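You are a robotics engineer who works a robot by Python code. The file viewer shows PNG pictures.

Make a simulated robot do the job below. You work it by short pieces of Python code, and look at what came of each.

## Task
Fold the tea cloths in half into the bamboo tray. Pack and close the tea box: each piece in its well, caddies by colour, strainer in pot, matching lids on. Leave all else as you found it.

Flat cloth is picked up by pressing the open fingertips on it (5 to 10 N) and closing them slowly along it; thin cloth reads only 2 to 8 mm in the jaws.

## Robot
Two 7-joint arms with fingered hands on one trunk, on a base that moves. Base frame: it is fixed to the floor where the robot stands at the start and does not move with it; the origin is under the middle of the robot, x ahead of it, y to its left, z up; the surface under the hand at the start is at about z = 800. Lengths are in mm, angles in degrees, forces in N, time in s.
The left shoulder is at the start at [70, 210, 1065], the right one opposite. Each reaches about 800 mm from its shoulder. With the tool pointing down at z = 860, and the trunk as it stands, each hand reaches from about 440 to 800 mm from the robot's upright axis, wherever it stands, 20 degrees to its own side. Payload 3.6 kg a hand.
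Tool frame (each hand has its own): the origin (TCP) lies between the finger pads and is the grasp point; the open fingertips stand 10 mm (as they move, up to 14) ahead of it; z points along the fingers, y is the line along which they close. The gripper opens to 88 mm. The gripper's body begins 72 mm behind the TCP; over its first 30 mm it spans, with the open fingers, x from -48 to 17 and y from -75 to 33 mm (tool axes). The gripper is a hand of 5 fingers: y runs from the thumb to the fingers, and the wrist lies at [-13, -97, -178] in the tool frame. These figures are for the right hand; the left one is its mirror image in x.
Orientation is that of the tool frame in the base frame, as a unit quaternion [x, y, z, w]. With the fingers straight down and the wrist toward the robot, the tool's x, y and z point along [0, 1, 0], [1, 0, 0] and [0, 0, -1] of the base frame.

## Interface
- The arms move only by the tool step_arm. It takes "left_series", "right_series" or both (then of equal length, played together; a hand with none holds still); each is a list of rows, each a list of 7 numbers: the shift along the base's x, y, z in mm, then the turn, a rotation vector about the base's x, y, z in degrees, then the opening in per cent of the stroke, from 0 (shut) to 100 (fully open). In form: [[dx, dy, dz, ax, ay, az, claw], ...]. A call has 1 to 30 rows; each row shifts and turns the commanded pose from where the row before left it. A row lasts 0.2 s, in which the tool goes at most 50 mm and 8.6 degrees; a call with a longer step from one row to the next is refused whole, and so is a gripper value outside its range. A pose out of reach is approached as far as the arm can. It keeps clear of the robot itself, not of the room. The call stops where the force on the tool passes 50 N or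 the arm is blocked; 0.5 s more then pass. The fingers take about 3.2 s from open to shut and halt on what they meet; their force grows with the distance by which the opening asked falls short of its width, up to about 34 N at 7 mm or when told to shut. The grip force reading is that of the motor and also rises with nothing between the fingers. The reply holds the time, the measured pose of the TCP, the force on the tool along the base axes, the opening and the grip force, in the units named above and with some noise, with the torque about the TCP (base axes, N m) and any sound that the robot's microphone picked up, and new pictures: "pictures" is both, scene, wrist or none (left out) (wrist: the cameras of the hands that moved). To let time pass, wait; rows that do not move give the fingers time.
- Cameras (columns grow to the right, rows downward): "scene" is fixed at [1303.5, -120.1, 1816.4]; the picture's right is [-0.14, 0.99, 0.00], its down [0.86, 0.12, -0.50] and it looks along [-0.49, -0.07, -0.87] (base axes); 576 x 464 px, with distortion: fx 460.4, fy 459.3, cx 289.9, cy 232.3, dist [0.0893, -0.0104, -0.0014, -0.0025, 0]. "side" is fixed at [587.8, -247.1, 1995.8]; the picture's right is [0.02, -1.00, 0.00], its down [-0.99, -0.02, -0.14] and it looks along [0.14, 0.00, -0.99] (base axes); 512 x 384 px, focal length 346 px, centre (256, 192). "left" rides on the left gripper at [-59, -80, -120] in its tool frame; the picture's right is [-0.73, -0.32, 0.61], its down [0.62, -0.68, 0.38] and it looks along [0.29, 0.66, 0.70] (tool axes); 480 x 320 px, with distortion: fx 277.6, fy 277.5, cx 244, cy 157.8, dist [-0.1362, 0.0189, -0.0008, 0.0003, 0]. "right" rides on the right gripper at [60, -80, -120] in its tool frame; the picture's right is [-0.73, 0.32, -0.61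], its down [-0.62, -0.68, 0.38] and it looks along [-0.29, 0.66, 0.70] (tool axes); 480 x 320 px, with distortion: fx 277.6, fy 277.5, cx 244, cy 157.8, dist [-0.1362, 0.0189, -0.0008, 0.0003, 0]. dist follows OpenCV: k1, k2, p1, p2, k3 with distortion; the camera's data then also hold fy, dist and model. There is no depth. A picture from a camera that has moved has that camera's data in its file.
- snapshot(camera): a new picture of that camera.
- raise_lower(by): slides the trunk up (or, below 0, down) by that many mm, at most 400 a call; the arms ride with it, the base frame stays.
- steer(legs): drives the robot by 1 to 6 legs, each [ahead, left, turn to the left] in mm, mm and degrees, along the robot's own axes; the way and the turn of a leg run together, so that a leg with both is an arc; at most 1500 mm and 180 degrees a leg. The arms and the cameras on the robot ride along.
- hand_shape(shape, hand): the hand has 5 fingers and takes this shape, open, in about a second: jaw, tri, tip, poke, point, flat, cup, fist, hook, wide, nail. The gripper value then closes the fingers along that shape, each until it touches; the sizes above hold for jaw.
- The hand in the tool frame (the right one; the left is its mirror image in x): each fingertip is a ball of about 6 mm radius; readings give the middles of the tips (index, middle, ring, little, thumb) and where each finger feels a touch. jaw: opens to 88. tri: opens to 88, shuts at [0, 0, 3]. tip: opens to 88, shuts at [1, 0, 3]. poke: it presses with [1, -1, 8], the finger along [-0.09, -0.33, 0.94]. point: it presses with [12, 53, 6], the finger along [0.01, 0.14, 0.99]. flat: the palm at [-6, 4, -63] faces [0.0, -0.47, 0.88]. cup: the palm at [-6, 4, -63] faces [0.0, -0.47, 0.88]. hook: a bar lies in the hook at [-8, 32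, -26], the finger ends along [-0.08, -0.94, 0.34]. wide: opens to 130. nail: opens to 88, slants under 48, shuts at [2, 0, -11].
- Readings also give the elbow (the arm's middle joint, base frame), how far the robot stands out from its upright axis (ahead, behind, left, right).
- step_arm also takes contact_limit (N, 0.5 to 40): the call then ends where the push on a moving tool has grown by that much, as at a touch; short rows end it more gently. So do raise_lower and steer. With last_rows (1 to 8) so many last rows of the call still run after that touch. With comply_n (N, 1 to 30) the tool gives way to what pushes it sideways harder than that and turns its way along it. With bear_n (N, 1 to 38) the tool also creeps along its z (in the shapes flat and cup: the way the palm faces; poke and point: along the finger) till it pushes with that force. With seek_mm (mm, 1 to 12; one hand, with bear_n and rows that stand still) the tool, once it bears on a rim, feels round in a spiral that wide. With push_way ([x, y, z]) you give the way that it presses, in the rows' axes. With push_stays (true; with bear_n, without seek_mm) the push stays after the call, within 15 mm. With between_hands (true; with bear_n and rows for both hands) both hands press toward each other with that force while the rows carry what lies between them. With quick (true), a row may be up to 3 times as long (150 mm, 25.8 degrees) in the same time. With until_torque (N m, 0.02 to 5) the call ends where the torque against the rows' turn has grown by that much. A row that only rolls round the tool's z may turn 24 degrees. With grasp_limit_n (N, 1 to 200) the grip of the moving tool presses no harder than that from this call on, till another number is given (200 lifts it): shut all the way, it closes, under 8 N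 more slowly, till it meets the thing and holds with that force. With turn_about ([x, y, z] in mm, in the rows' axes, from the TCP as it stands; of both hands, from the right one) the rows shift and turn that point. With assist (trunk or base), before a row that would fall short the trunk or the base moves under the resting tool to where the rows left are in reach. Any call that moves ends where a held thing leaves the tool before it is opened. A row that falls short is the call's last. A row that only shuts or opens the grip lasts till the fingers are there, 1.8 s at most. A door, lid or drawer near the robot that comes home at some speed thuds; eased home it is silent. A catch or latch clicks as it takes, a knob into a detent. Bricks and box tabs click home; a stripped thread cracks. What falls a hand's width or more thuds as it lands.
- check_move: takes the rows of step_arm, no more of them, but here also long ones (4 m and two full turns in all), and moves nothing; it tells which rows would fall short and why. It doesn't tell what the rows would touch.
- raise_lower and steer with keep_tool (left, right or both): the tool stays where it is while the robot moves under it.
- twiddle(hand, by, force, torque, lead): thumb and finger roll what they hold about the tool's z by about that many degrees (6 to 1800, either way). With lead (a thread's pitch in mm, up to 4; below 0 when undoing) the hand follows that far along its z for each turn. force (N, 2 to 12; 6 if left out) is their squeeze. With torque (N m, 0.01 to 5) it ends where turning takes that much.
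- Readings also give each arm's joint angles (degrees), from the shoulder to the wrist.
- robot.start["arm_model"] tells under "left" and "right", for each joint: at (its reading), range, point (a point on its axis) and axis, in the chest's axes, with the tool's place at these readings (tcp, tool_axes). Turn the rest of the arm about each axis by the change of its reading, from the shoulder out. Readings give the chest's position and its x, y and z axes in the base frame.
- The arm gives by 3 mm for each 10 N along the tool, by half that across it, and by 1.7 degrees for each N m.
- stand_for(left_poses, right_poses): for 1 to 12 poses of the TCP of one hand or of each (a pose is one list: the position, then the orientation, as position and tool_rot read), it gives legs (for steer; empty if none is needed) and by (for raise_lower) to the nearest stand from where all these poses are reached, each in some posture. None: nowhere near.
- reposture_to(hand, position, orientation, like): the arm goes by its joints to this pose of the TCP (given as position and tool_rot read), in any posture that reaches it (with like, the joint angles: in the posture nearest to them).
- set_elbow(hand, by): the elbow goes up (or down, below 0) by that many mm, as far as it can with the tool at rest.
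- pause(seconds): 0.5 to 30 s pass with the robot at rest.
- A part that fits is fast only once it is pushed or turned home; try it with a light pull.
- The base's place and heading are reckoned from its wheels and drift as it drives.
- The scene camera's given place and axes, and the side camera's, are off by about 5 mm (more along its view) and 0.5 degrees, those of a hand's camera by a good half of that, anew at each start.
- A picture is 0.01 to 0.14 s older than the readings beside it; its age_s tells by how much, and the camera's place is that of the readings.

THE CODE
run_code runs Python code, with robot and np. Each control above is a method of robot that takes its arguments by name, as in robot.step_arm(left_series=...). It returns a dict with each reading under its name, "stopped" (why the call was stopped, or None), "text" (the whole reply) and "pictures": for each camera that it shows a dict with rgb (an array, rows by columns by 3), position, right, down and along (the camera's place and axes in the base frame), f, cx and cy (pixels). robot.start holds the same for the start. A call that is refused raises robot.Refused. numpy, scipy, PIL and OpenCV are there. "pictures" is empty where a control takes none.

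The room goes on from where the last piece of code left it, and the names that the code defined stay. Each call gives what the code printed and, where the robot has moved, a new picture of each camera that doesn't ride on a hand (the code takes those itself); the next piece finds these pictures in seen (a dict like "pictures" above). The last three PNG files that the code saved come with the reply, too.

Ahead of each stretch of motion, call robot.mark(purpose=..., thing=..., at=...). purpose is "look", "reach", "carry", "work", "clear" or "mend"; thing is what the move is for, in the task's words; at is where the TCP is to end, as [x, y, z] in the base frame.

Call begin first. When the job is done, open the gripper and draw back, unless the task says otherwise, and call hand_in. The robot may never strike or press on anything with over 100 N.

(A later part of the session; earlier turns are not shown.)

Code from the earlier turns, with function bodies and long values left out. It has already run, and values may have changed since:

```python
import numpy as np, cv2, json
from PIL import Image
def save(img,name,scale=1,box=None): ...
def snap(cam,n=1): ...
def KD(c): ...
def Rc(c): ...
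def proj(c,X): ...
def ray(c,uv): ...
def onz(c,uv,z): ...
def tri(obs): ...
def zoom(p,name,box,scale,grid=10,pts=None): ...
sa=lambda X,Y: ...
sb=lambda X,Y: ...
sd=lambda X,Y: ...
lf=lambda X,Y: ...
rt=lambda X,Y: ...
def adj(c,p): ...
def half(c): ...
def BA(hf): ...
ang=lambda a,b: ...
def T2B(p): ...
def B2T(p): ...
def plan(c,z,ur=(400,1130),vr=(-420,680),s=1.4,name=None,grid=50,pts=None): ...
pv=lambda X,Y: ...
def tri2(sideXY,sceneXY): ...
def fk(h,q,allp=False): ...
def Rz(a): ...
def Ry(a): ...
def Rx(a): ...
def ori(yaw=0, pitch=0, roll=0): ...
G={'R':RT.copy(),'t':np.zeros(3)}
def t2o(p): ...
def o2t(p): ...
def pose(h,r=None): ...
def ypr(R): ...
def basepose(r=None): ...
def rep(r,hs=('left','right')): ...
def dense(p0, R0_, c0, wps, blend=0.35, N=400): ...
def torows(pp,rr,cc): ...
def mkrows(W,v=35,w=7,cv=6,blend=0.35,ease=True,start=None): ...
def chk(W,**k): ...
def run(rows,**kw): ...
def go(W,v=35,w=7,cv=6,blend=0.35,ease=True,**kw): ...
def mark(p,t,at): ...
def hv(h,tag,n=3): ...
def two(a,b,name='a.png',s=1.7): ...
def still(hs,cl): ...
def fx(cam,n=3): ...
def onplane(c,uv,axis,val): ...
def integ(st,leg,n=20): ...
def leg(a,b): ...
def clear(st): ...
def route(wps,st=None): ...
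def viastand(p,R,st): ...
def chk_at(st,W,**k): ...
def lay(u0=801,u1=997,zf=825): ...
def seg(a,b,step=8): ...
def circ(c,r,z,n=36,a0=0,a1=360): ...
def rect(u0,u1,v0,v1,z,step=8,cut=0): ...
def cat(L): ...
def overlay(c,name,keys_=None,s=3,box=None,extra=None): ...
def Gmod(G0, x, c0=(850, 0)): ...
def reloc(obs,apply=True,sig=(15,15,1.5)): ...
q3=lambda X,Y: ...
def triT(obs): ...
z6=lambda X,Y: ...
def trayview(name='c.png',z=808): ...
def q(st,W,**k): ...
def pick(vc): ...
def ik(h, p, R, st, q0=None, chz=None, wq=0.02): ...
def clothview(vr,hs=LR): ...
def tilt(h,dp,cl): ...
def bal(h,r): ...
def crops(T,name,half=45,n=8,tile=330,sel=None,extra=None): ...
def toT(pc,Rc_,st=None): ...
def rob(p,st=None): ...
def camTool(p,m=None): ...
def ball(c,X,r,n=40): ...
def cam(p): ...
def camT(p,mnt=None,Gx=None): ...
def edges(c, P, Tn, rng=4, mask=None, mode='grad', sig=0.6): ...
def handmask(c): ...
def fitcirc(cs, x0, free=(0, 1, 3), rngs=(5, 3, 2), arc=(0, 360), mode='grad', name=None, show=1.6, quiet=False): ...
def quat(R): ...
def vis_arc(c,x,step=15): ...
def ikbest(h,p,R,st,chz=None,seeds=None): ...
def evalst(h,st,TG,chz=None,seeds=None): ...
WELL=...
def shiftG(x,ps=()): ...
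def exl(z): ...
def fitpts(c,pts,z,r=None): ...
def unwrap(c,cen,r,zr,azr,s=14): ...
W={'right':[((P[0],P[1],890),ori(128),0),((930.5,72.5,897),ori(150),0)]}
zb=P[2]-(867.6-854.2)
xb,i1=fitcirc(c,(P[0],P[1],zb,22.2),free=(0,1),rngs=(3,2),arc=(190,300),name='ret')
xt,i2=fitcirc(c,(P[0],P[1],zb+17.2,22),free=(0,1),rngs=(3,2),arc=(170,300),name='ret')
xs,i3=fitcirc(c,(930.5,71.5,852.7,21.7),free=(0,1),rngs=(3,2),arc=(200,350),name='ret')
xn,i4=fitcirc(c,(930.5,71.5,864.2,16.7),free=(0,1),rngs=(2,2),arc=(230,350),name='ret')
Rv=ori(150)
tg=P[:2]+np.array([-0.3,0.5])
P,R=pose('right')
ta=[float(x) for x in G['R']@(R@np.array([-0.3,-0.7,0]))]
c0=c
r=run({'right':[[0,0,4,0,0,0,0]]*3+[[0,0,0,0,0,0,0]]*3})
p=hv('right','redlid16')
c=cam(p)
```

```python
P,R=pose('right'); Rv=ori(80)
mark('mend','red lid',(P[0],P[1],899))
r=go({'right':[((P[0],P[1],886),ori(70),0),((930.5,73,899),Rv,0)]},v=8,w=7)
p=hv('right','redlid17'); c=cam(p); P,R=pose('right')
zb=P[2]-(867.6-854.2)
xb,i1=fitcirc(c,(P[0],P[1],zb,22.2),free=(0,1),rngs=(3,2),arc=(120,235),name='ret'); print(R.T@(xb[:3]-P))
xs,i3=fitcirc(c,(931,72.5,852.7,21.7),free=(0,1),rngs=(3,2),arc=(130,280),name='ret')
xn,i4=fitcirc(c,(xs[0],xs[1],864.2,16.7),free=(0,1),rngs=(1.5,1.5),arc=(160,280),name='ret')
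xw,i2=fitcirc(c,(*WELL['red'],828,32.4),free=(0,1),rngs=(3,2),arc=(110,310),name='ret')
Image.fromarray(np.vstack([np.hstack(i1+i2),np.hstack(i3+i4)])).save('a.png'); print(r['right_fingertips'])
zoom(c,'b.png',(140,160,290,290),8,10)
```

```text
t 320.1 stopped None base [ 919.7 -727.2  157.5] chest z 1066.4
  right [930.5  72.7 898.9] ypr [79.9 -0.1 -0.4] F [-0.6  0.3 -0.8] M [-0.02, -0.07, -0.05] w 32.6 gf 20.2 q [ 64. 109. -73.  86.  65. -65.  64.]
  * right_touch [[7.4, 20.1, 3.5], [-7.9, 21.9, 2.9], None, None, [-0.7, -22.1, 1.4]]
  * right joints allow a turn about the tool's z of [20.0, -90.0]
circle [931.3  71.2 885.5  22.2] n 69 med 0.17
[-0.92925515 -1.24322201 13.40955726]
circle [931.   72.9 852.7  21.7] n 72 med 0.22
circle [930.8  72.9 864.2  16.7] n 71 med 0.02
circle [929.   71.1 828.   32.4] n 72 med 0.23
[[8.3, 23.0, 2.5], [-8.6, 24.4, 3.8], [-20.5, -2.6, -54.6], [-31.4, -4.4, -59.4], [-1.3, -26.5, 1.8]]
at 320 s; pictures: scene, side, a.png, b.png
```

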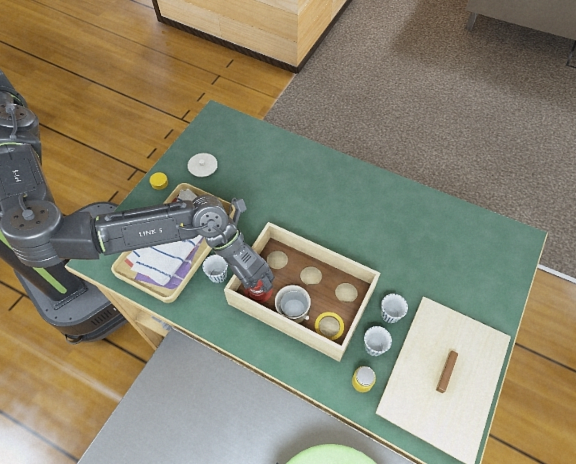

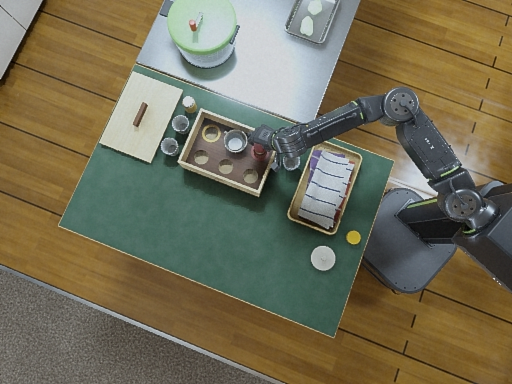

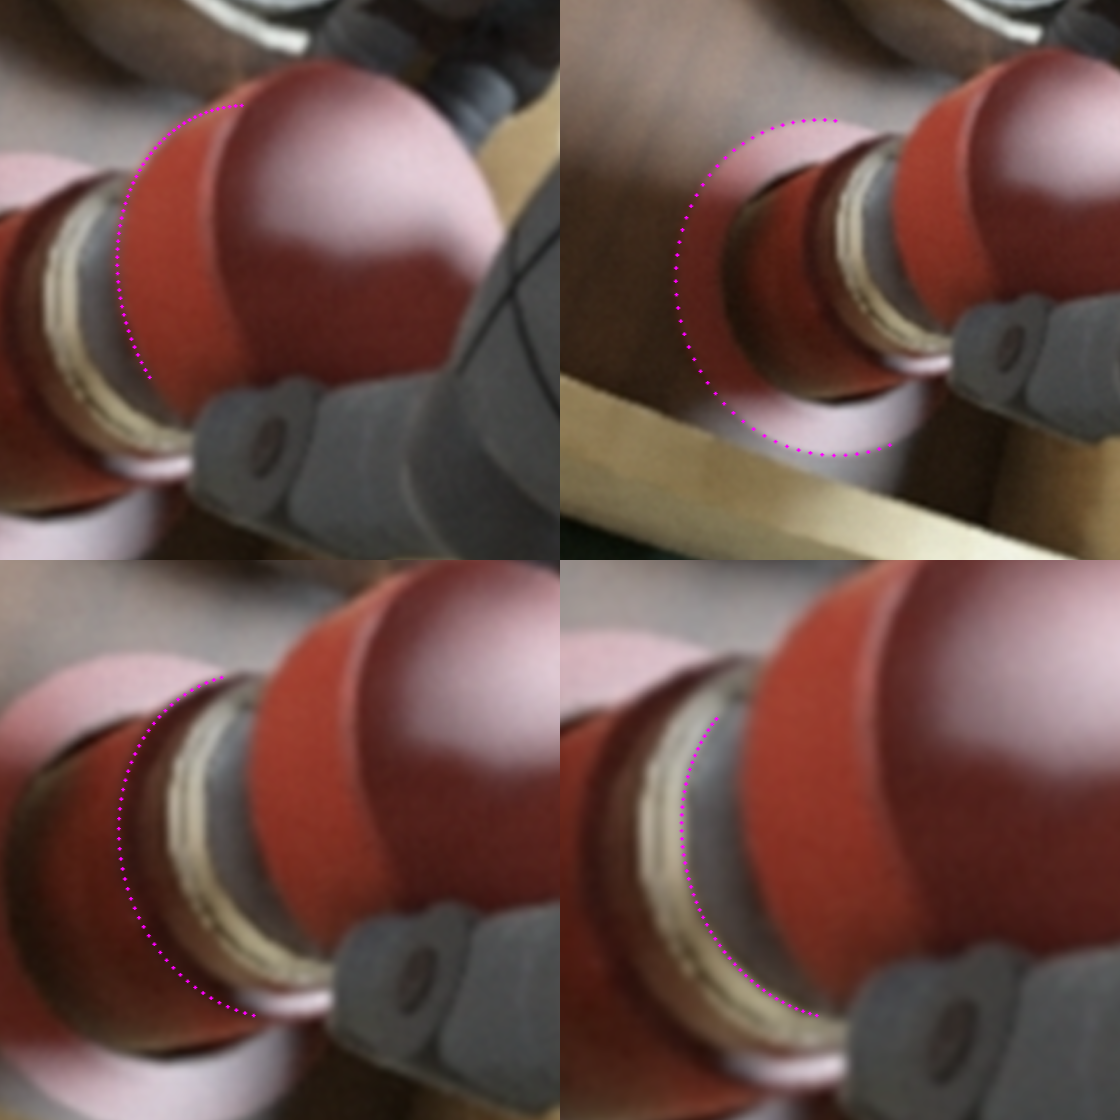

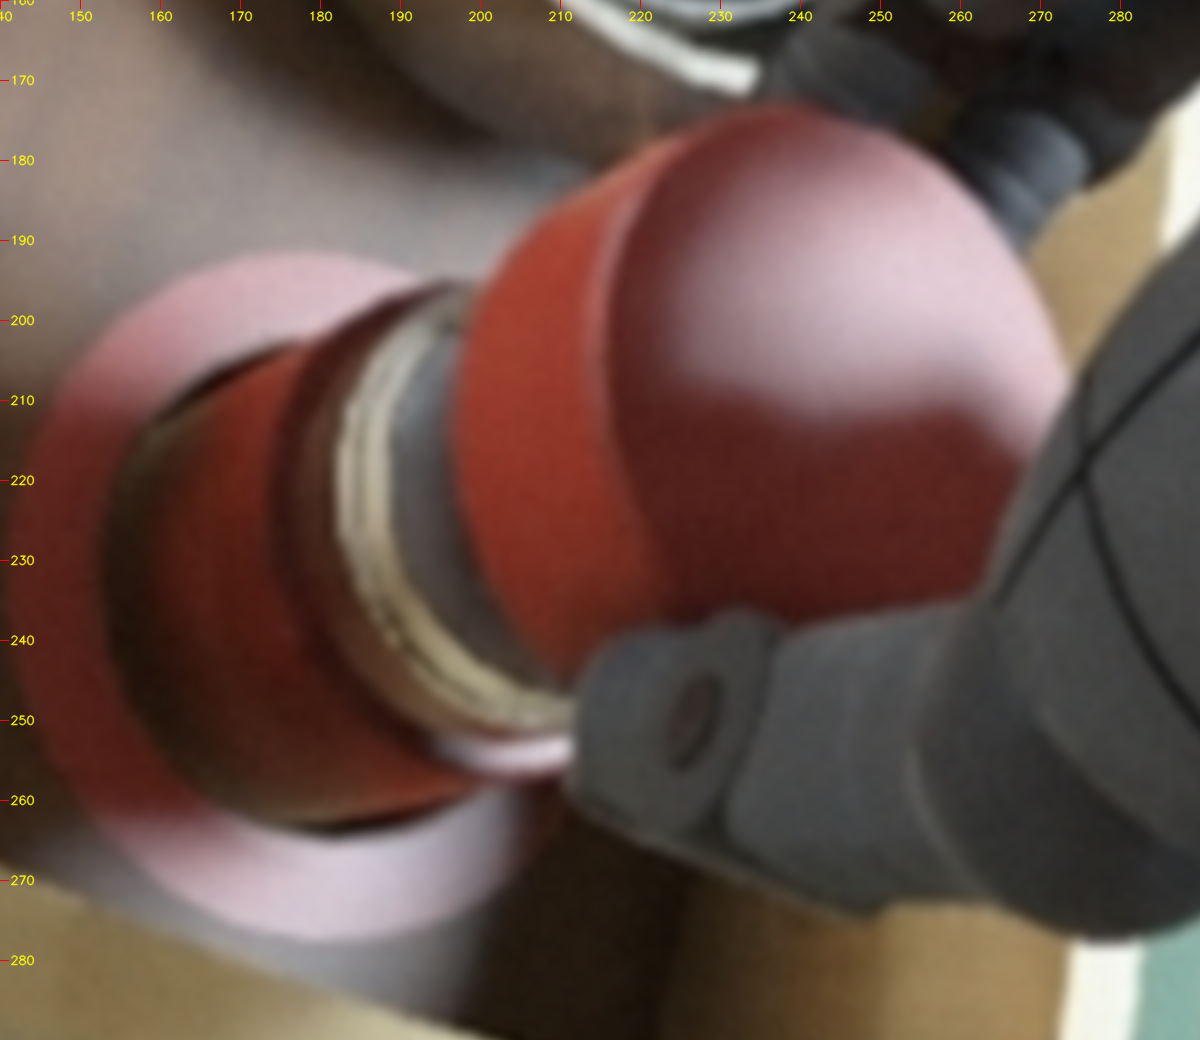

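```python
tg=P[:2]+np.array([-0.4,1.6])
mark('work','red lid',(*tg,867))
r=go({'right':[((*tg,886),Rv,0),((*tg,863),Rv,0)]},v=4,contact_limit=4)
r=run(still(['right'],[56]))
P,R=pose('right')
r=go({'right':[((P[0],P[1],888),Rv,56)]},v=8)
p=hv('right','redlid18'); c=cam(p)
xt,i1=fitcirc(c,(931,72.8,871.3,22),free=(0,1),rngs=(3,2),arc=(0,360),name='ret')
xb,i2=fitcirc(c,(931,72.8,854.2,22.2),free=(0,1),rngs=(2,2),arc=(130,270),name='ret')
Image.fromarray(np.hstack(i1+i2)).save('a.png'); zoom(c,'b.png',(140,160,290,290),8,10)
```

```text
t 322.9 stopped stopped in row 11 (right hand): the force on the tool changed by as much as was asked; the commanded pose now lies on the row's line, as far along as the tool got base [ 919.7 -727.2  157.5] chest z 1066.4
  right [930.5  74.  867.1] ypr [80.3  0.3 -0.2] F [-0.5  0.2  1.1] M [-0.03, -0.02, -0.01] w 32.8 gf 20.4 q [ 63. 108. -77.  85.  64. -59.  68.]
  * right_touch [[6.1, 20.7, 3.4], [-7.6, 20.2, 3.6], None, None, [0.5, -21.9, 2.2]]
  * right joints allow a turn about the tool's z of [30.0, -90.0]
  * stopped in row 11 (right hand) the force on the tool changed by as much as was asked; the commanded pose now lies on the row's line, as far along as the tool got
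t 324.5 stopped None base [ 919.7 -727.2  157.5] chest z 1066.4
  right [930.3  74.1 866.3] ypr [80.3  0.1 -0.1] F [-0.  -0.2  0. ] M [0.02, 0.0, 0.01] w 50.0 gf 0.1 q [ 63. 108. -78.  85.  64. -59.  68.]
  * left_mean force [-0.79, -0.09, -0.47]
  * right_mean force [-0.21, -0.14, 0.42]
  * right joints allow a turn about the tool's z of [30.0, -90.0]
t 326.0 stopped None base [ 919.7 -727.2  157.5] chest z 1066.4
  right [930.   74.1 888.2] ypr [79.8 -0.1  0.3] F [-0.1  0.8 -0.8] M [-0.05, 0.01, -0.02] w 50.0 gf 0.0 q [ 64. 109. -74.  85.  66. -62.  66.]
  * right joints allow a turn about the tool's z of [30.0, -90.0]
circle [931.2  72.4 871.3  22. ] n 47 med 0.3
circle [931.   72.9 854.2  22.2] n 26 med 0.2
at 326 s; pictures: scene, side, a.png, b.png
```

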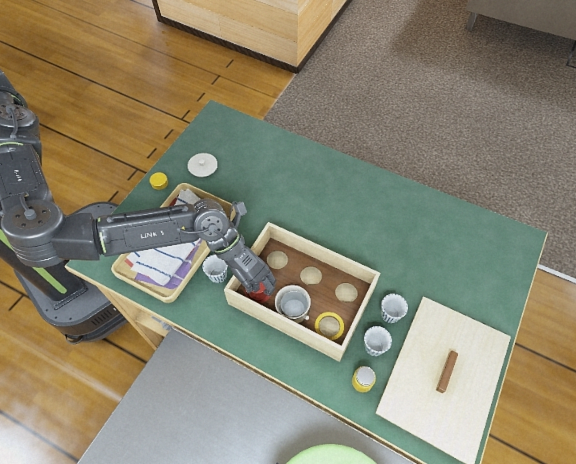

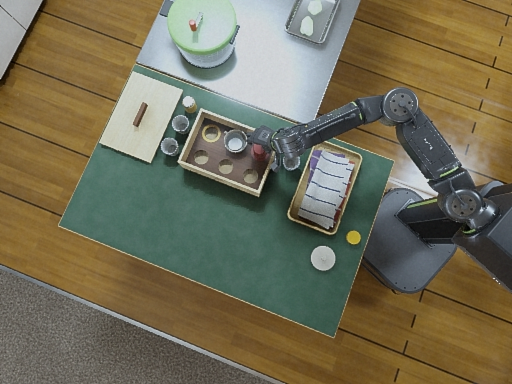

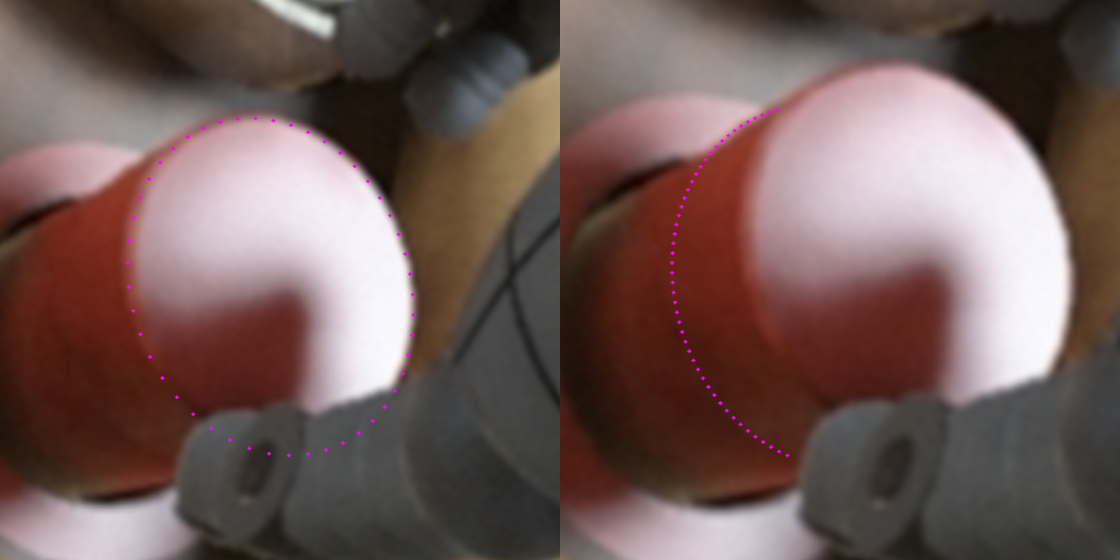

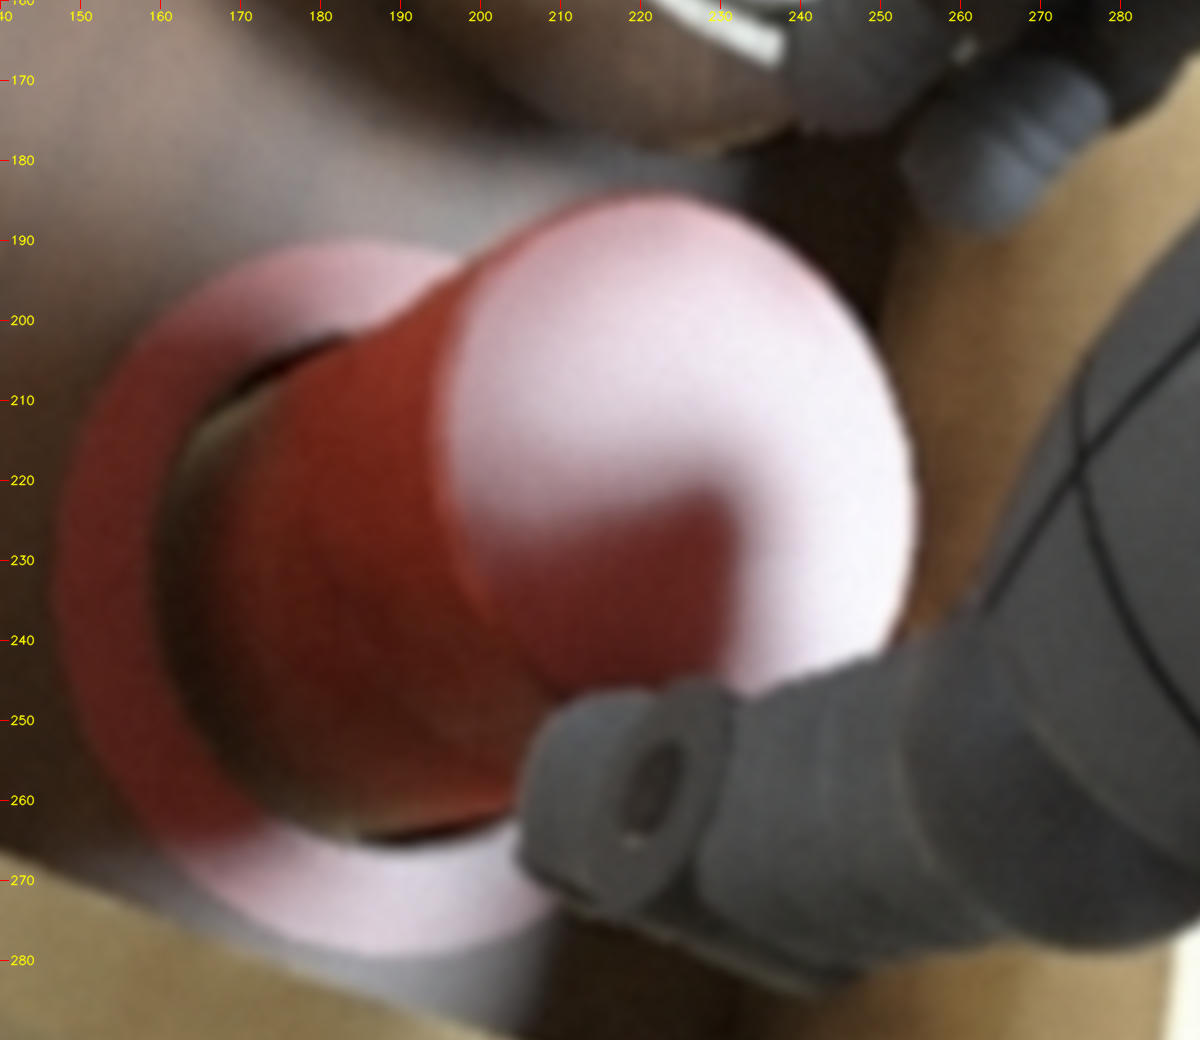

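```python
tg=np.array([931.1,72.7])-(Rv@[0.5,-0.5,0])[:2]
mark('work','red lid',(*tg,879))
r=run(still(['right'],[8]),grasp_limit_n=8)
r=go({'right':[((*tg,885),Rv,8),((*tg,876),Rv,8)]},v=4,contact_limit=4)
print(r['right_fingertips'])
r=run(still(['right'],[8]*14),bear_n=38)
F=r['right_contact_force'][2]
dz=min(3.5,max(0,(44.5-F)/2.4))
r=run({'right':[[0,0,-dz/2,0,0,0,8]]*2+[[0,0,0,0,0,0,8]]*3})
p=hv('right','redlid19'); c=cam(p); print(r['right_fingertips'])
xt,i1=fitcirc(c,(931,72.8,871.3,22),free=(0,1),rngs=(3,2),arc=(120,320),name='ret')
zoom(c,'b.png',(140,160,290,290),8,10)
```

```text
t 327.6 stopped None base [ 919.7 -727.2  157.5] chest z 1066.4
  right [930.1  74.  888.2] ypr [79.8 -0.1  0.2] F [-0.1  0.9 -0.9] M [-0.05, 0.0, -0.02] w 7.8 gf 0.1 q [ 64. 109. -74.  85.  66. -62.  66.]
  * left_mean force [-0.76, -0.09, -0.49]
  * right_mean force [0.12, 0.78, -0.73]
  * right joints allow a turn about the tool's z of [30.0, -90.0]
t 329.3 stopped stopped in row 6 (right hand): the force on the tool changed by as much as was asked; the commanded pose now lies on the row's line, as far along as the tool got base [ 919.7 -727.2  157.5] chest z 1066.4
  right [931.2  72.9 881.9] ypr [79.8 -0.1  0.2] F [-1.   0.9  1. ] M [-0.1, -0.06, -0.05] w 6.6 gf 0.1 q [ 63. 109. -75.  85.  66. -61.  66.]
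  * right_touch [None, None, None, None, [3.4, -13.3, 10.5]]
  * right joints allow a turn about the tool's z of [30.0, -90.0]
  * stopped in row 6 (right hand) the force on the tool changed by as much as was asked; the commanded pose now lies on the row's line, as far along as the tool got
[[7.1, 9.4, 2.3], [-7.4, 9.2, 3.2], [-20.7, -5.8, -46.3], [-30.1, -6.9, -52.2], [-0.1, -10.2, 3.4]]
t 332.3 stopped None base [ 919.7 -727.2  157.5] chest z 1066.6
  right [932.6  71.3 877.7] ypr [79.8  1.   0.5] F [-0.1  2.6 37.2] M [-0.02, -0.01, -0.03] w 10.4 gf 7.6 q [ 62. 108. -76.  85.  64. -59.  68.]
  * left_mean force [-0.63, -0.1, -0.31]
  * right_mean force [-0.81, 1.26, 29.81]
  * right_touch [[3.8, 3.4, 5.3], [-9.1, 1.9, 4.9], None, None, [1.8, -0.6, 4.4]]
  * right joints allow a turn about the tool's z of [30.0, -90.0]
t 333.6 stopped None base [ 919.7 -727.2  157.5] chest z 1066.6
  right [932.8  70.7 877.3] ypr [79.6  1.2  0.4] F [-0.1  1.4 42.7] M [0.0, -0.04, -0.04] w 10.7 gf 8.1 q [ 62. 108. -77.  85.  64. -58.  68.]
  * left_mean force [-0.51, 0.05, -0.25]
  * right_mean force [0.32, 1.94, 42.56]
  * right_touch [[3.3, 1.8, 3.8], [-9.3, 1.3, 3.1], None, None, [1.8, -0.3, 2.8]]
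  * right joints allow a turn about the tool's z of [30.0, -90.0]
[[6.2, 3.4, 0.5], [-7.6, 3.2, 0.1], [-21.5, -4.7, -55.0], [-31.9, -4.5, -59.4], [0.5, -1.1, -2.3]]
circle [931.8  71.3 871.3  22. ] n 60 med 0.4
at 334 s; pictures: scene, side, b.png
```

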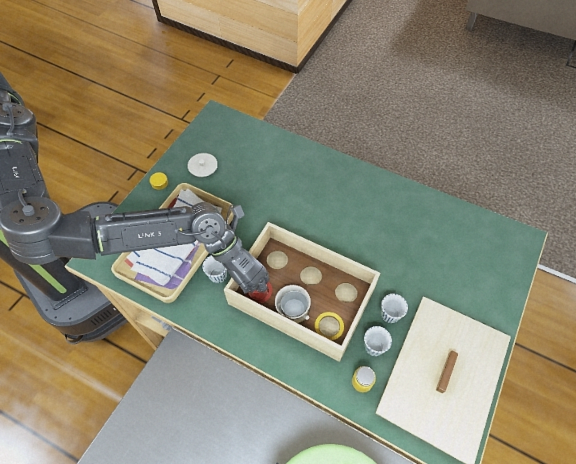

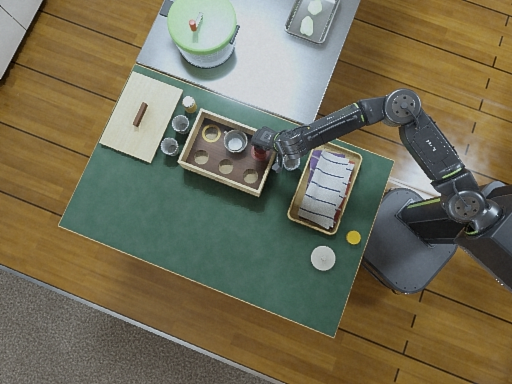

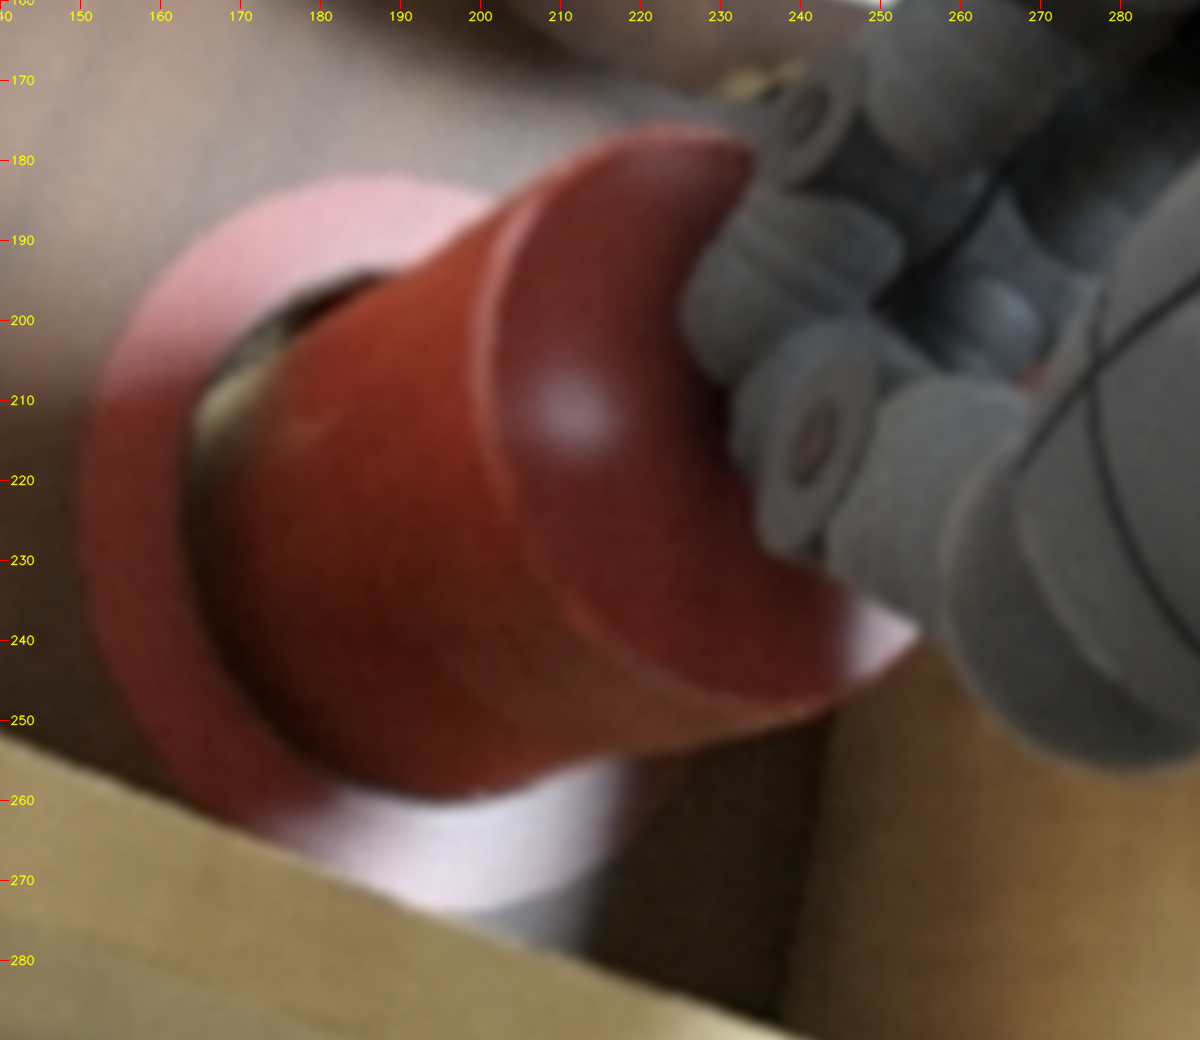

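```python
mark('work','red lid',(931,73,868))
r=run({'right':[[0,0,10,0,0,0,8],[0,0,10,0,0,0,8],[0,0,8,0,0,0,8]]})
r=run(still(['right'],[58]))
p=hv('right','redlid20'); c=cam(p)
xt,i1=fitcirc(c,(931.5,71.8,871.3,22),free=(0,1),rngs=(3,2),arc=(0,360),name='ret')
tg=xt[:2]-(Rv@[-0.5,-1.0,0])[:2]
r=go({'right':[((*tg,880),Rv,58),((*tg,868),Rv,58)]},v=5,contact_limit=4)
r=run(still(['right'],[0,0]),grasp_limit_n=10)
p=hv('right','redlid21'); c0=cam(p); print(r['right_fingertips'])
r=run({'right':[[0,0,3,0,0,0,0]]*2+[[0,0,0,0,0,0,0]]*2})
p=hv('right','redlid22'); c1=cam(p)
Image.fromarray(np.hstack([zoom(x,None,(150,160,280,290),4.3,10) for x in (c,c0,c1)])).save('a.png')
```

```text
t 335.4 stopped stopped in row 3 (right hand): the held thing left the tool; the commanded pose is now the measured one base [ 919.7 -727.2  157.5] chest z 1066.3
  right [931.6  73.3 883.8] ypr [79.9  0.1 -0.2] F [-0.1  1.  -0.9] M [-0.08, 0.01, -0.02] w 7.5 gf 0.0 q [ 62. 109. -74.  86.  65. -61.  66.]
  * right joints allow a turn about the tool's z of [30.0, -90.0]
  * stopped in row 3 (right hand) the held thing left the tool; the commanded pose is now the measured one
t 336.5 stopped None base [ 919.7 -727.2  157.5] chest z 1066.4
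  right [931.3  73.4 884.2] ypr [79.9  0.1 -0.1] F [-0.1  0.7 -0.5] M [-0.07, 0.01, -0.02] w 50.3 gf 0.0 q [ 62. 109. -74.  86.  65. -62.  66.]
  * left_mean force [0.04, -0.11, -0.07]
  * right_mean force [0.26, 0.72, -0.63]
  * right joints allow a turn about the tool's z of [30.0, -90.0]
circle [930.3  71.2 871.3  22. ] n 49 med 0.32
t 338.2 stopped None base [ 919.7 -727.2  157.5] chest z 1066.4
  right [929.7  72.6 867.3] ypr [79.8  0.1 -0.1] F [-0.7 -0.2 -0.2] M [0.02, -0.08, -0.03] w 50.3 gf 0.0 q [ 62. 108. -76.  86.  64. -59.  69.]
  * right joints allow a turn about the tool's z of [30.0, -90.0]
t 340.0 stopped None base [ 919.7 -727.2  157.5] chest z 1066.4
  right [929.7  72.6 867.2] ypr [79.9  0.1 -0.1] F [-0.6 -0.4 -0.2] M [0.03, -0.08, -0.03] w 36.7 gf 10.1 q [ 62. 108. -76.  86.  64. -59.  69.]
  * left_mean force [0.06, -0.11, -0.09]
  * right_mean force [-0.77, -0.12, -0.36]
  * right_touch [[6.5, 19.6, 3.2], [-7.0, 20.2, 3.0], None, None, [-1.1, -22.2, 2.4]]
  * right joints allow a turn about the tool's z of [30.0, -90.0]
[[6.9, 24.1, 2.8], [-7.6, 24.9, 2.9], [-20.1, -5.2, -53.5], [-30.4, -6.4, -56.9], [0.2, -25.7, 3.7]]
t 340.9 stopped None base [ 919.7 -727.2  157.5] chest z 1066.4
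  right [930.1  72.3 873.1] ypr [79.9  0.1 -0.2] F [-0.4  0.1 -1. ] M [0.05, -0.06, -0.03] w 36.7 gf 10.2 q [ 62. 108. -76.  86.  65. -60.  68.]
  * left_mean force [0.07, -0.13, -0.13]
  * right_mean force [-0.16, 0.09, -0.96]
  * right_touch [[5.7, 20.9, 3.0], [-7.0, 20.6, 3.3], None, None, [-0.3, -22.3, 1.6]]
  * right joints allow a turn about the tool's z of [30.0, -90.0]
at 341 s; pictures: scene, side, a.png
```

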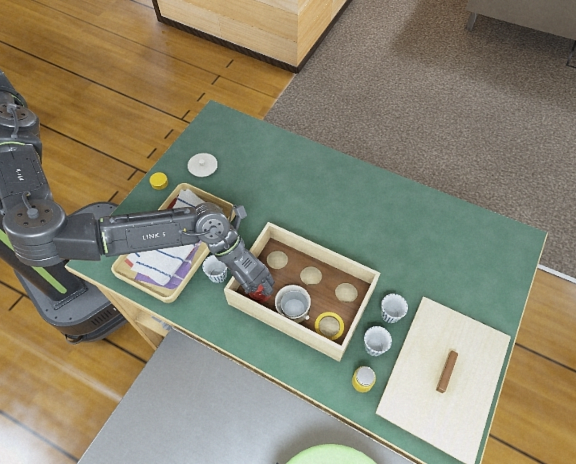

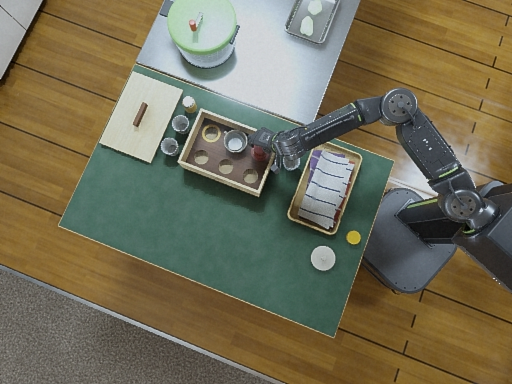

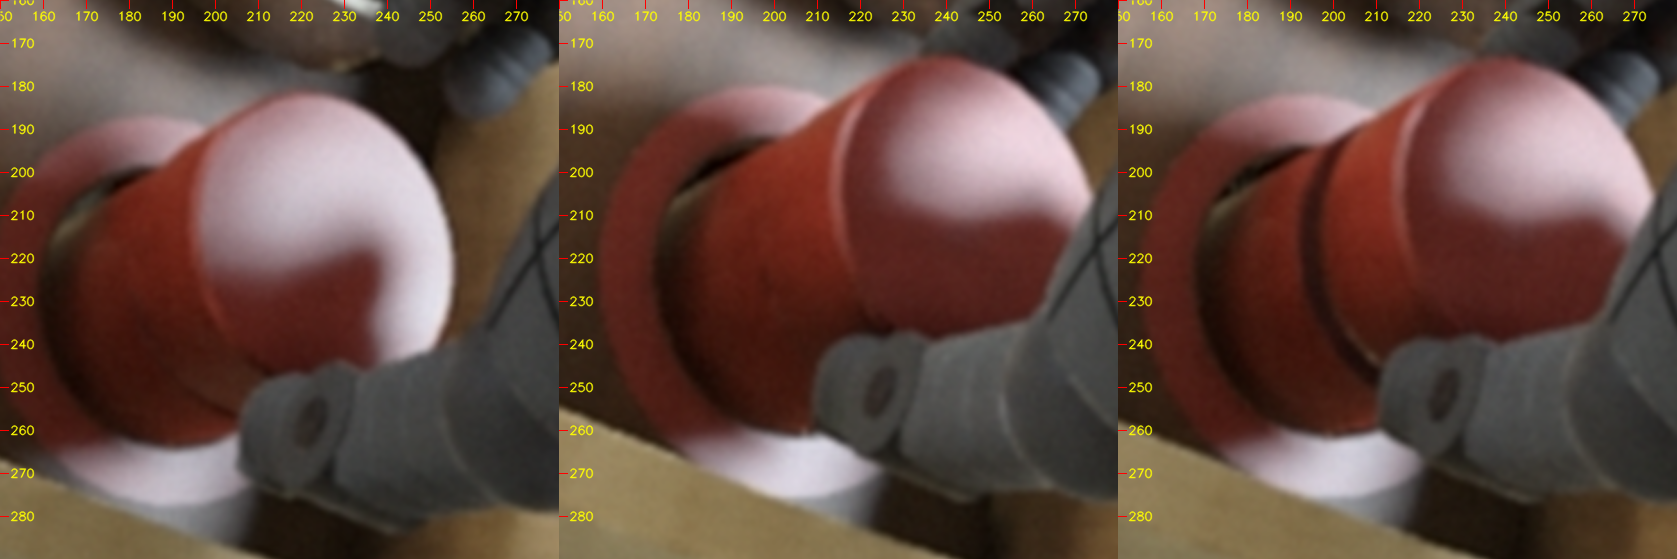

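```python
P,R=pose('right'); c=c1
xb=fitcirc(c,(P[0],P[1]-1,P[2]-13.2,22.2),free=(0,1),rngs=(2,1.5),arc=(130,235))
xs=fitcirc(c,(930.3,71.2,852.7,21.7),free=(0,1),rngs=(2,1.5),arc=(130,250))
d=np.clip(xs[:2]-xb[:2],-1,1); print(d)
mark('work','red lid',(P[0],P[1],866))
r=go({'right':[((P[0]+d[0],P[1]+d[1],864),Rv,0)]},v=4,contact_limit=4,grasp_limit_n=22)
r=run(still(['right'],[0]*5),bear_n=12)
print(r['right_fingertips'])
p=hv('right','redlid23'); zoom(cam(p),'b.png',(140,160,290,290),6,10)
```

```text
circle [931.3  70.3 859.9  22.2] n 61 med 0.35
circle [931.   71.3 852.7  21.7] n 72 med 0.22
[-0.28309958  1.        ]
t 342.5 stopped stopped in row 3 (right hand): the force on the tool changed by as much as was asked; the commanded pose now lies on the row's line, as far along as the tool got base [ 919.7 -727.2  157.5] chest z 1066.4
  right [930.1  72.8 866.6] ypr [79.9  0.3 -0.1] F [-0.2  0.2  2.9] M [0.01, -0.05, 0.0] w 32.5 gf 21.4 q [ 62. 108. -77.  86.  64. -59.  69.]
  * right_touch [[5.8, 20.1, 2.6], [-6.8, 20.8, 2.3], None, None, [-0.7, -21.7, 1.5]]
  * right joints allow a turn about the tool's z of [30.0, -90.0]
  * stopped in row 3 (right hand) the force on the tool changed by as much as was asked; the commanded pose now lies on the row's line, as far along as the tool got
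t 343.7 stopped None base [ 919.7 -727.2  157.5] chest z 1066.5
  right [930.   72.6 865.9] ypr [79.9  0.4 -0. ] F [-0.1  1.2  9.9] M [-0.03, -0.05, -0.01] w 32.5 gf 21.7 q [ 61. 108. -77.  85.  64. -58.  69.]
  * left_mean force [0.07, -0.19, 0.04]
  * right_mean force [0.15, 1.57, 7.63]
  * right_touch [[6.0, 19.7, 2.7], [-7.3, 21.6, 3.0], None, None, [-0.5, -22.2, 2.2]]
  * right joints allow a turn about the tool's z of [30.0, -90.0]
[[7.6, 22.8, 3.2], [-7.3, 24.5, 3.1], [-20.8, -3.7, -55.4], [-30.7, -3.8, -58.7], [0.2, -24.4, 2.3]]
at 344 s; pictures: scene, side, b.png
```

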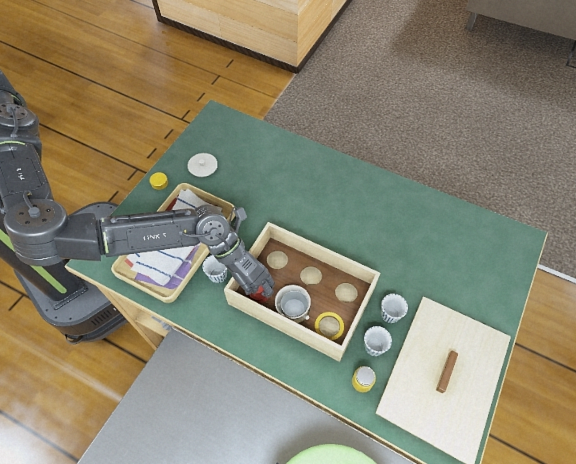

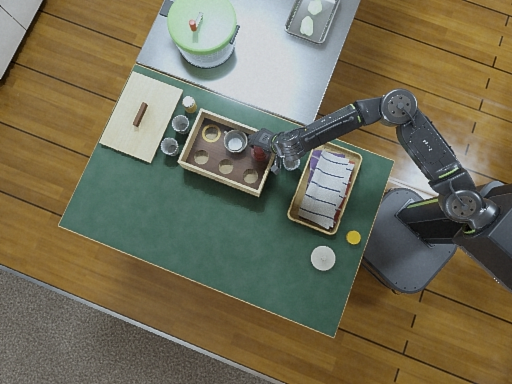

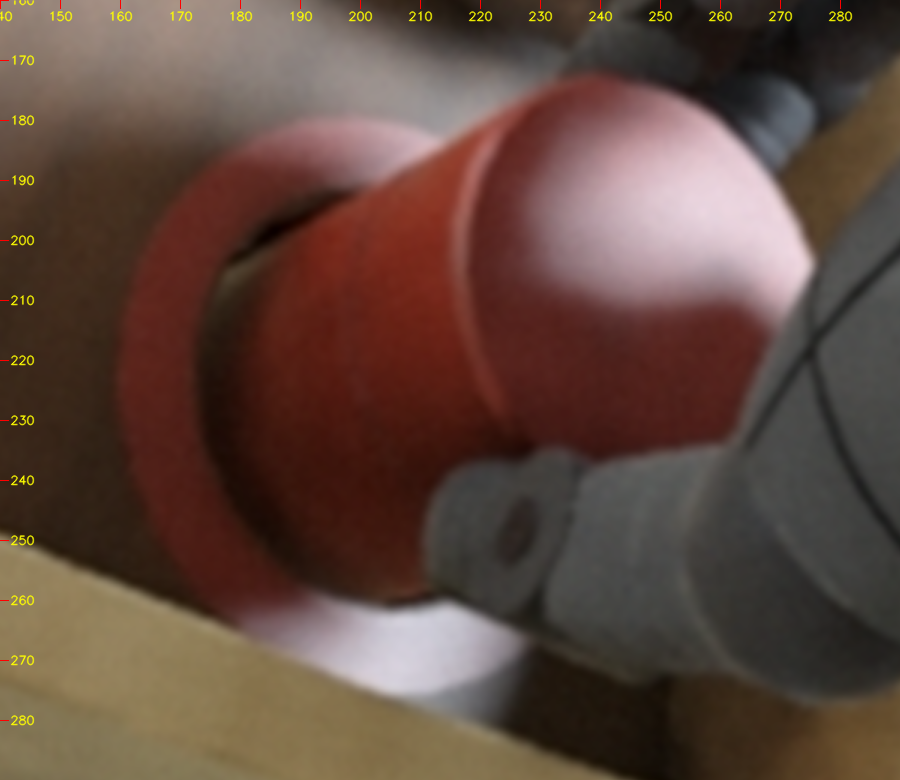

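```python
mark('clear','red lid',(930,73,905))
r=run({'right':[[0,0,4.5,0,0,0,0]]})
r=run(still(['right'],[56]))
P,R=pose('right')
mark('reach','cup',(929.5,-42,850))
W={'right':[((P[0],P[1],912),ori(84),56),((930,10,918),ori(105),72),((929.5,-42,903),ori(122),84)]}
r=go(W,v=25,blend=0.35)
p=hv('right','cup1a'); c=cam(p)
xt,i1=fitcirc(c,(929.5,-42,854,29.5),free=(0,1,3),rngs=(4,3,2),name='ret')
xb,i2=fitcirc(c,(xt[0],xt[1],800.3,21),free=(0,1,3),rngs=(4,3,2),arc=(190,330),name='ret')
Image.fromarray(np.hstack(i1+i2)).save('a.png'); overlay(c,'c.png',['boxtop','tray'])
```

```text
t 344.4 stopped None base [ 919.7 -727.2  157.5] chest z 1066.4
  right [929.9  72.9 866.5] ypr [79.9  0.4 -0. ] F [-0.6  0.4  3.7] M [-0.01, -0.12, -0.06] w 32.1 gf 22.1 q [ 61. 108. -77.  86.  64. -58.  69.]
  * right_touch [[5.5, 20.4, 2.8], [-7.2, 20.7, 3.4], None, None, [-1.2, -22.2, 1.6]]
  * right joints allow a turn about the tool's z of [30.0, -90.0]
t 346.0 stopped None base [ 919.7 -727.2  157.5] chest z 1066.4
  right [929.8  73.1 864.5] ypr [79.9  0.2  0.1] F [-0.5  0.2 -0.6] M [-0.01, -0.06, -0.04] w 49.6 gf 0.1 q [ 61. 108. -77.  86.  64. -58.  69.]
  * left_mean force [-0.11, 0.08, 0.17]
  * right_mean force [-0.34, 0.67, 0.72]
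  * right joints allow a turn about the tool's z of [30.0, -90.0]
t 348.6 stopped None base [ 919.7 -727.2  157.5] chest z 1066.7
  right [929.3 -42.2 903.7] ypr [ 1.222e+02 -2.000e-01  1.000e-01] F [0.3 0.7 0. ] M [-0.06, 0.06, 0.05] w 75.0 gf 0.0 q [ 71. 130. -82. 110.  86. -45.  22.]
  * right joints allow a turn about the tool's z of [150.0, -70.0]
circle [930.6 -41.9 854.   29. ] n 55 med 0.19
circle [930.3 -41.2 800.3  22. ] n 72 med 0.25
at 349 s; pictures: scene, side, a.png, c.png
```

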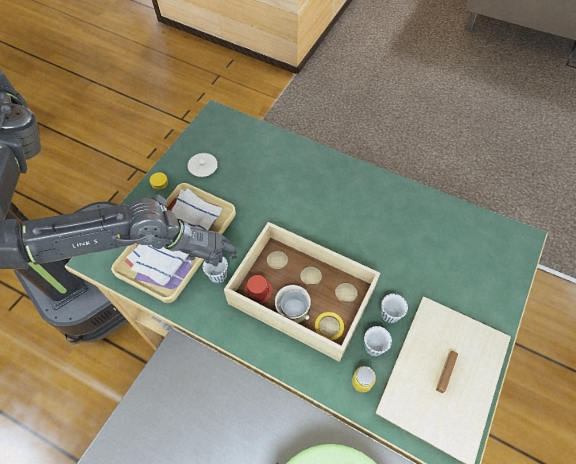

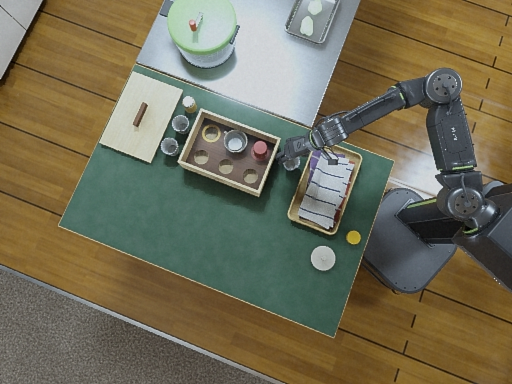

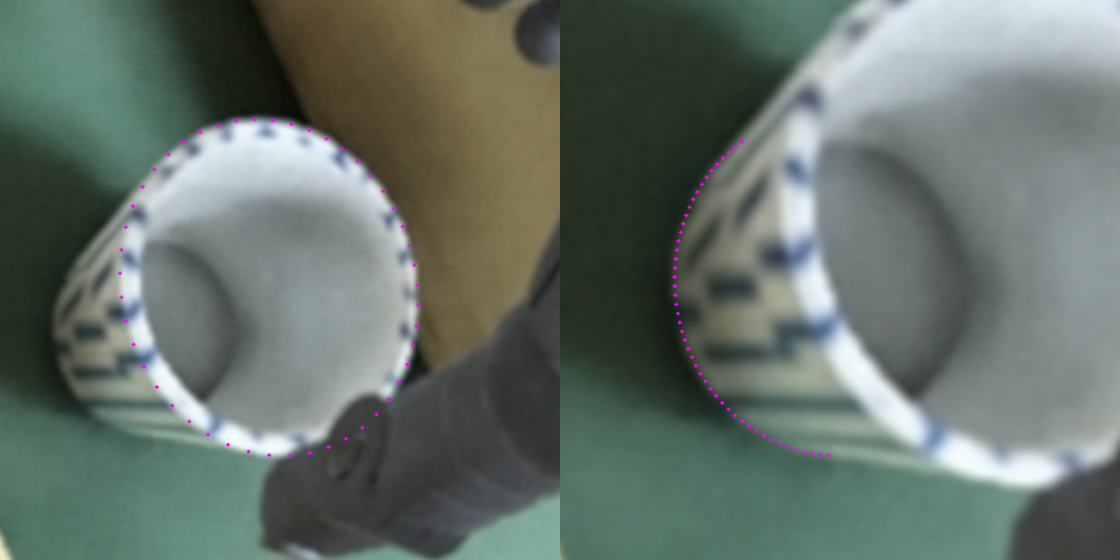

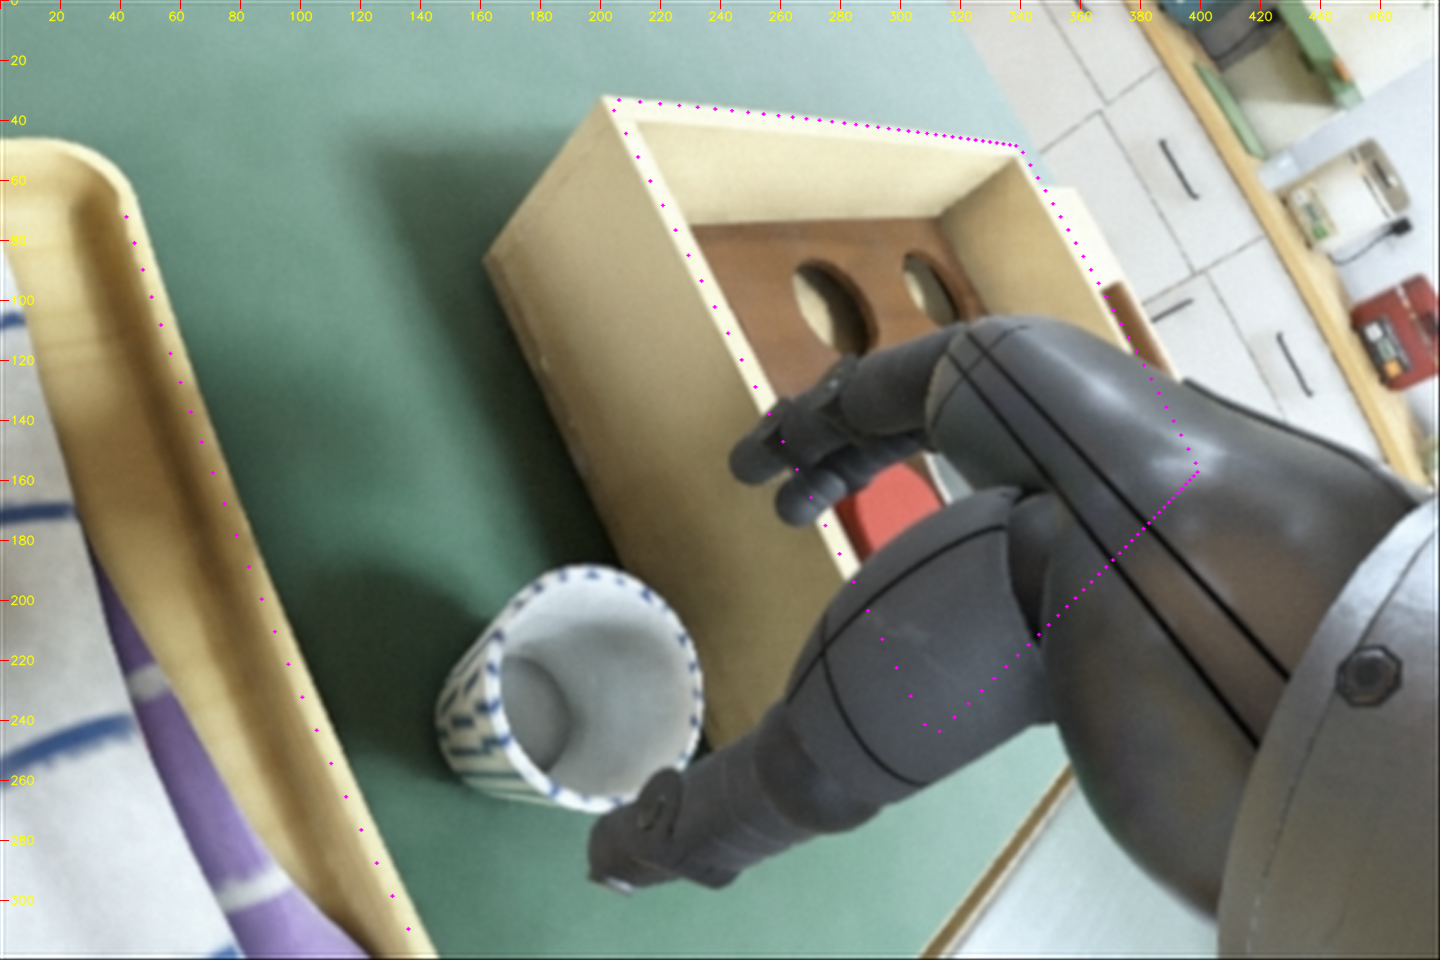

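```python
Rc=ori(124); tg=np.array([930.5,-41.6])-(Rc@[0,-0.5,0])[:2]
mark('reach','cup',(*tg,849))
r=go({'right':[((*tg,880),Rc,82),((*tg,868),Rc,80)]},v=18)
r=go({'right':[((*tg,849),Rc,78)]},v=6,contact_limit=4)
assert not r['stopped']
r=run(still(['right'],[0,0]),grasp_limit_n=10)
p=hv('right','cup1b'); c=cam(p); P,R=pose('right'); print(r['right_fingertips'])
xb,i2=fitcirc(c,(P[0],P[1],800.3,22),free=(0,1),rngs=(3,2),arc=(190,320),name='ret'); offC=R.T@(xb[:3]-P); print(offC)
Image.fromarray(np.hstack(i2)).save('a.png')
```

```text
t 349.5 stopped None base [ 919.7 -727.2  157.5] chest z 1066.7
  right [930.7 -41.7 868. ] ypr [123.9  -0.3   0.2] F [-0.7 -0.1  0.6] M [-0.06, -0.09, -0.03] w 69.0 gf 0.0 q [ 72. 128. -88. 109.  84. -39.  21.]
  * right joints allow a turn about the tool's z of [160.0, -80.0]
t 351.1 stopped None base [ 919.7 -727.2  157.5] chest z 1066.7
  right [930.2 -41.  849.2] ypr [1.239e+02 1.000e-01 1.000e-01] F [-1.   1.1  0.8] M [-0.22, -0.09, 0.02] w 67.8 gf 0.1 q [ 72. 127. -91. 109.  81. -36.  23.]
  * right joints allow a turn about the tool's z of [160.0, -80.0]
t 353.1 stopped None base [ 919.7 -727.2  157.5] chest z 1066.6
  right [930.1 -40.9 849. ] ypr [1.239e+02 1.000e-01 1.000e-01] F [-1.   0.9  0.8] M [-0.19, -0.1, 0.01] w 46.8 gf 9.9 q [ 72. 127. -91. 109.  81. -36.  23.]
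  * left_mean force [-0.11, 0.05, 0.13]
  * right_mean force [-0.48, 1.12, 0.89]
  * right_touch [[5.5, 24.3, 3.0], [-6.4, 25.2, 3.3], None, None, [-1.4, -27.6, 1.9]]
  * right joints allow a turn about the tool's z of [160.0, -80.0]
[[7.0, 28.1, 3.3], [-6.5, 28.1, 3.2], [-21.1, -5.6, -51.0], [-30.9, -6.6, -56.6], [0.1, -32.1, 2.3]]
Traceback (most recent call last):
  File "code117", line 9, in <module>
    xb,i2=fitcirc(c,(P[0],P[1],800.3,22),free=(0,1),rngs=(3,2),arc=(190,320),name='ret'); offC=R.T@(xb[:3]-P); print(offC)
          ~~~~~~~^^^^^^^^^^^^^^^^^^^^^^^^^^^^^^^^^^^^^^^^^^^^^^^^^^^^^^^^^^^^^^^^^^^^^^^
  File "code64", line 49, in fitcirc
    P,Tn=circ(x[:2],x[3],x[2],72,*arc);E=[edges(c,P,Tn,rng,mode=mode) for c in cs]
                                          ~~~~~^^^^^^^^^^^^^^^^^^^^^^
  File "code64", line 20, in edges
    uv=proj(c,T2B(P));t=proj(c,T2B(P+Tn*0.5))-uv;t/=np.linalg.norm(t,axis=1,keepdims=True);n=np.c_[t[:,1],-t[:,0]]
  File "code2", line 19, in proj
    Y=(X-np.array(c['position']))@Rc(c).T
                                  ~~^^^
TypeError: 'numpy.ndarray' object is not callable
at 353 s; pictures: scene, side
```

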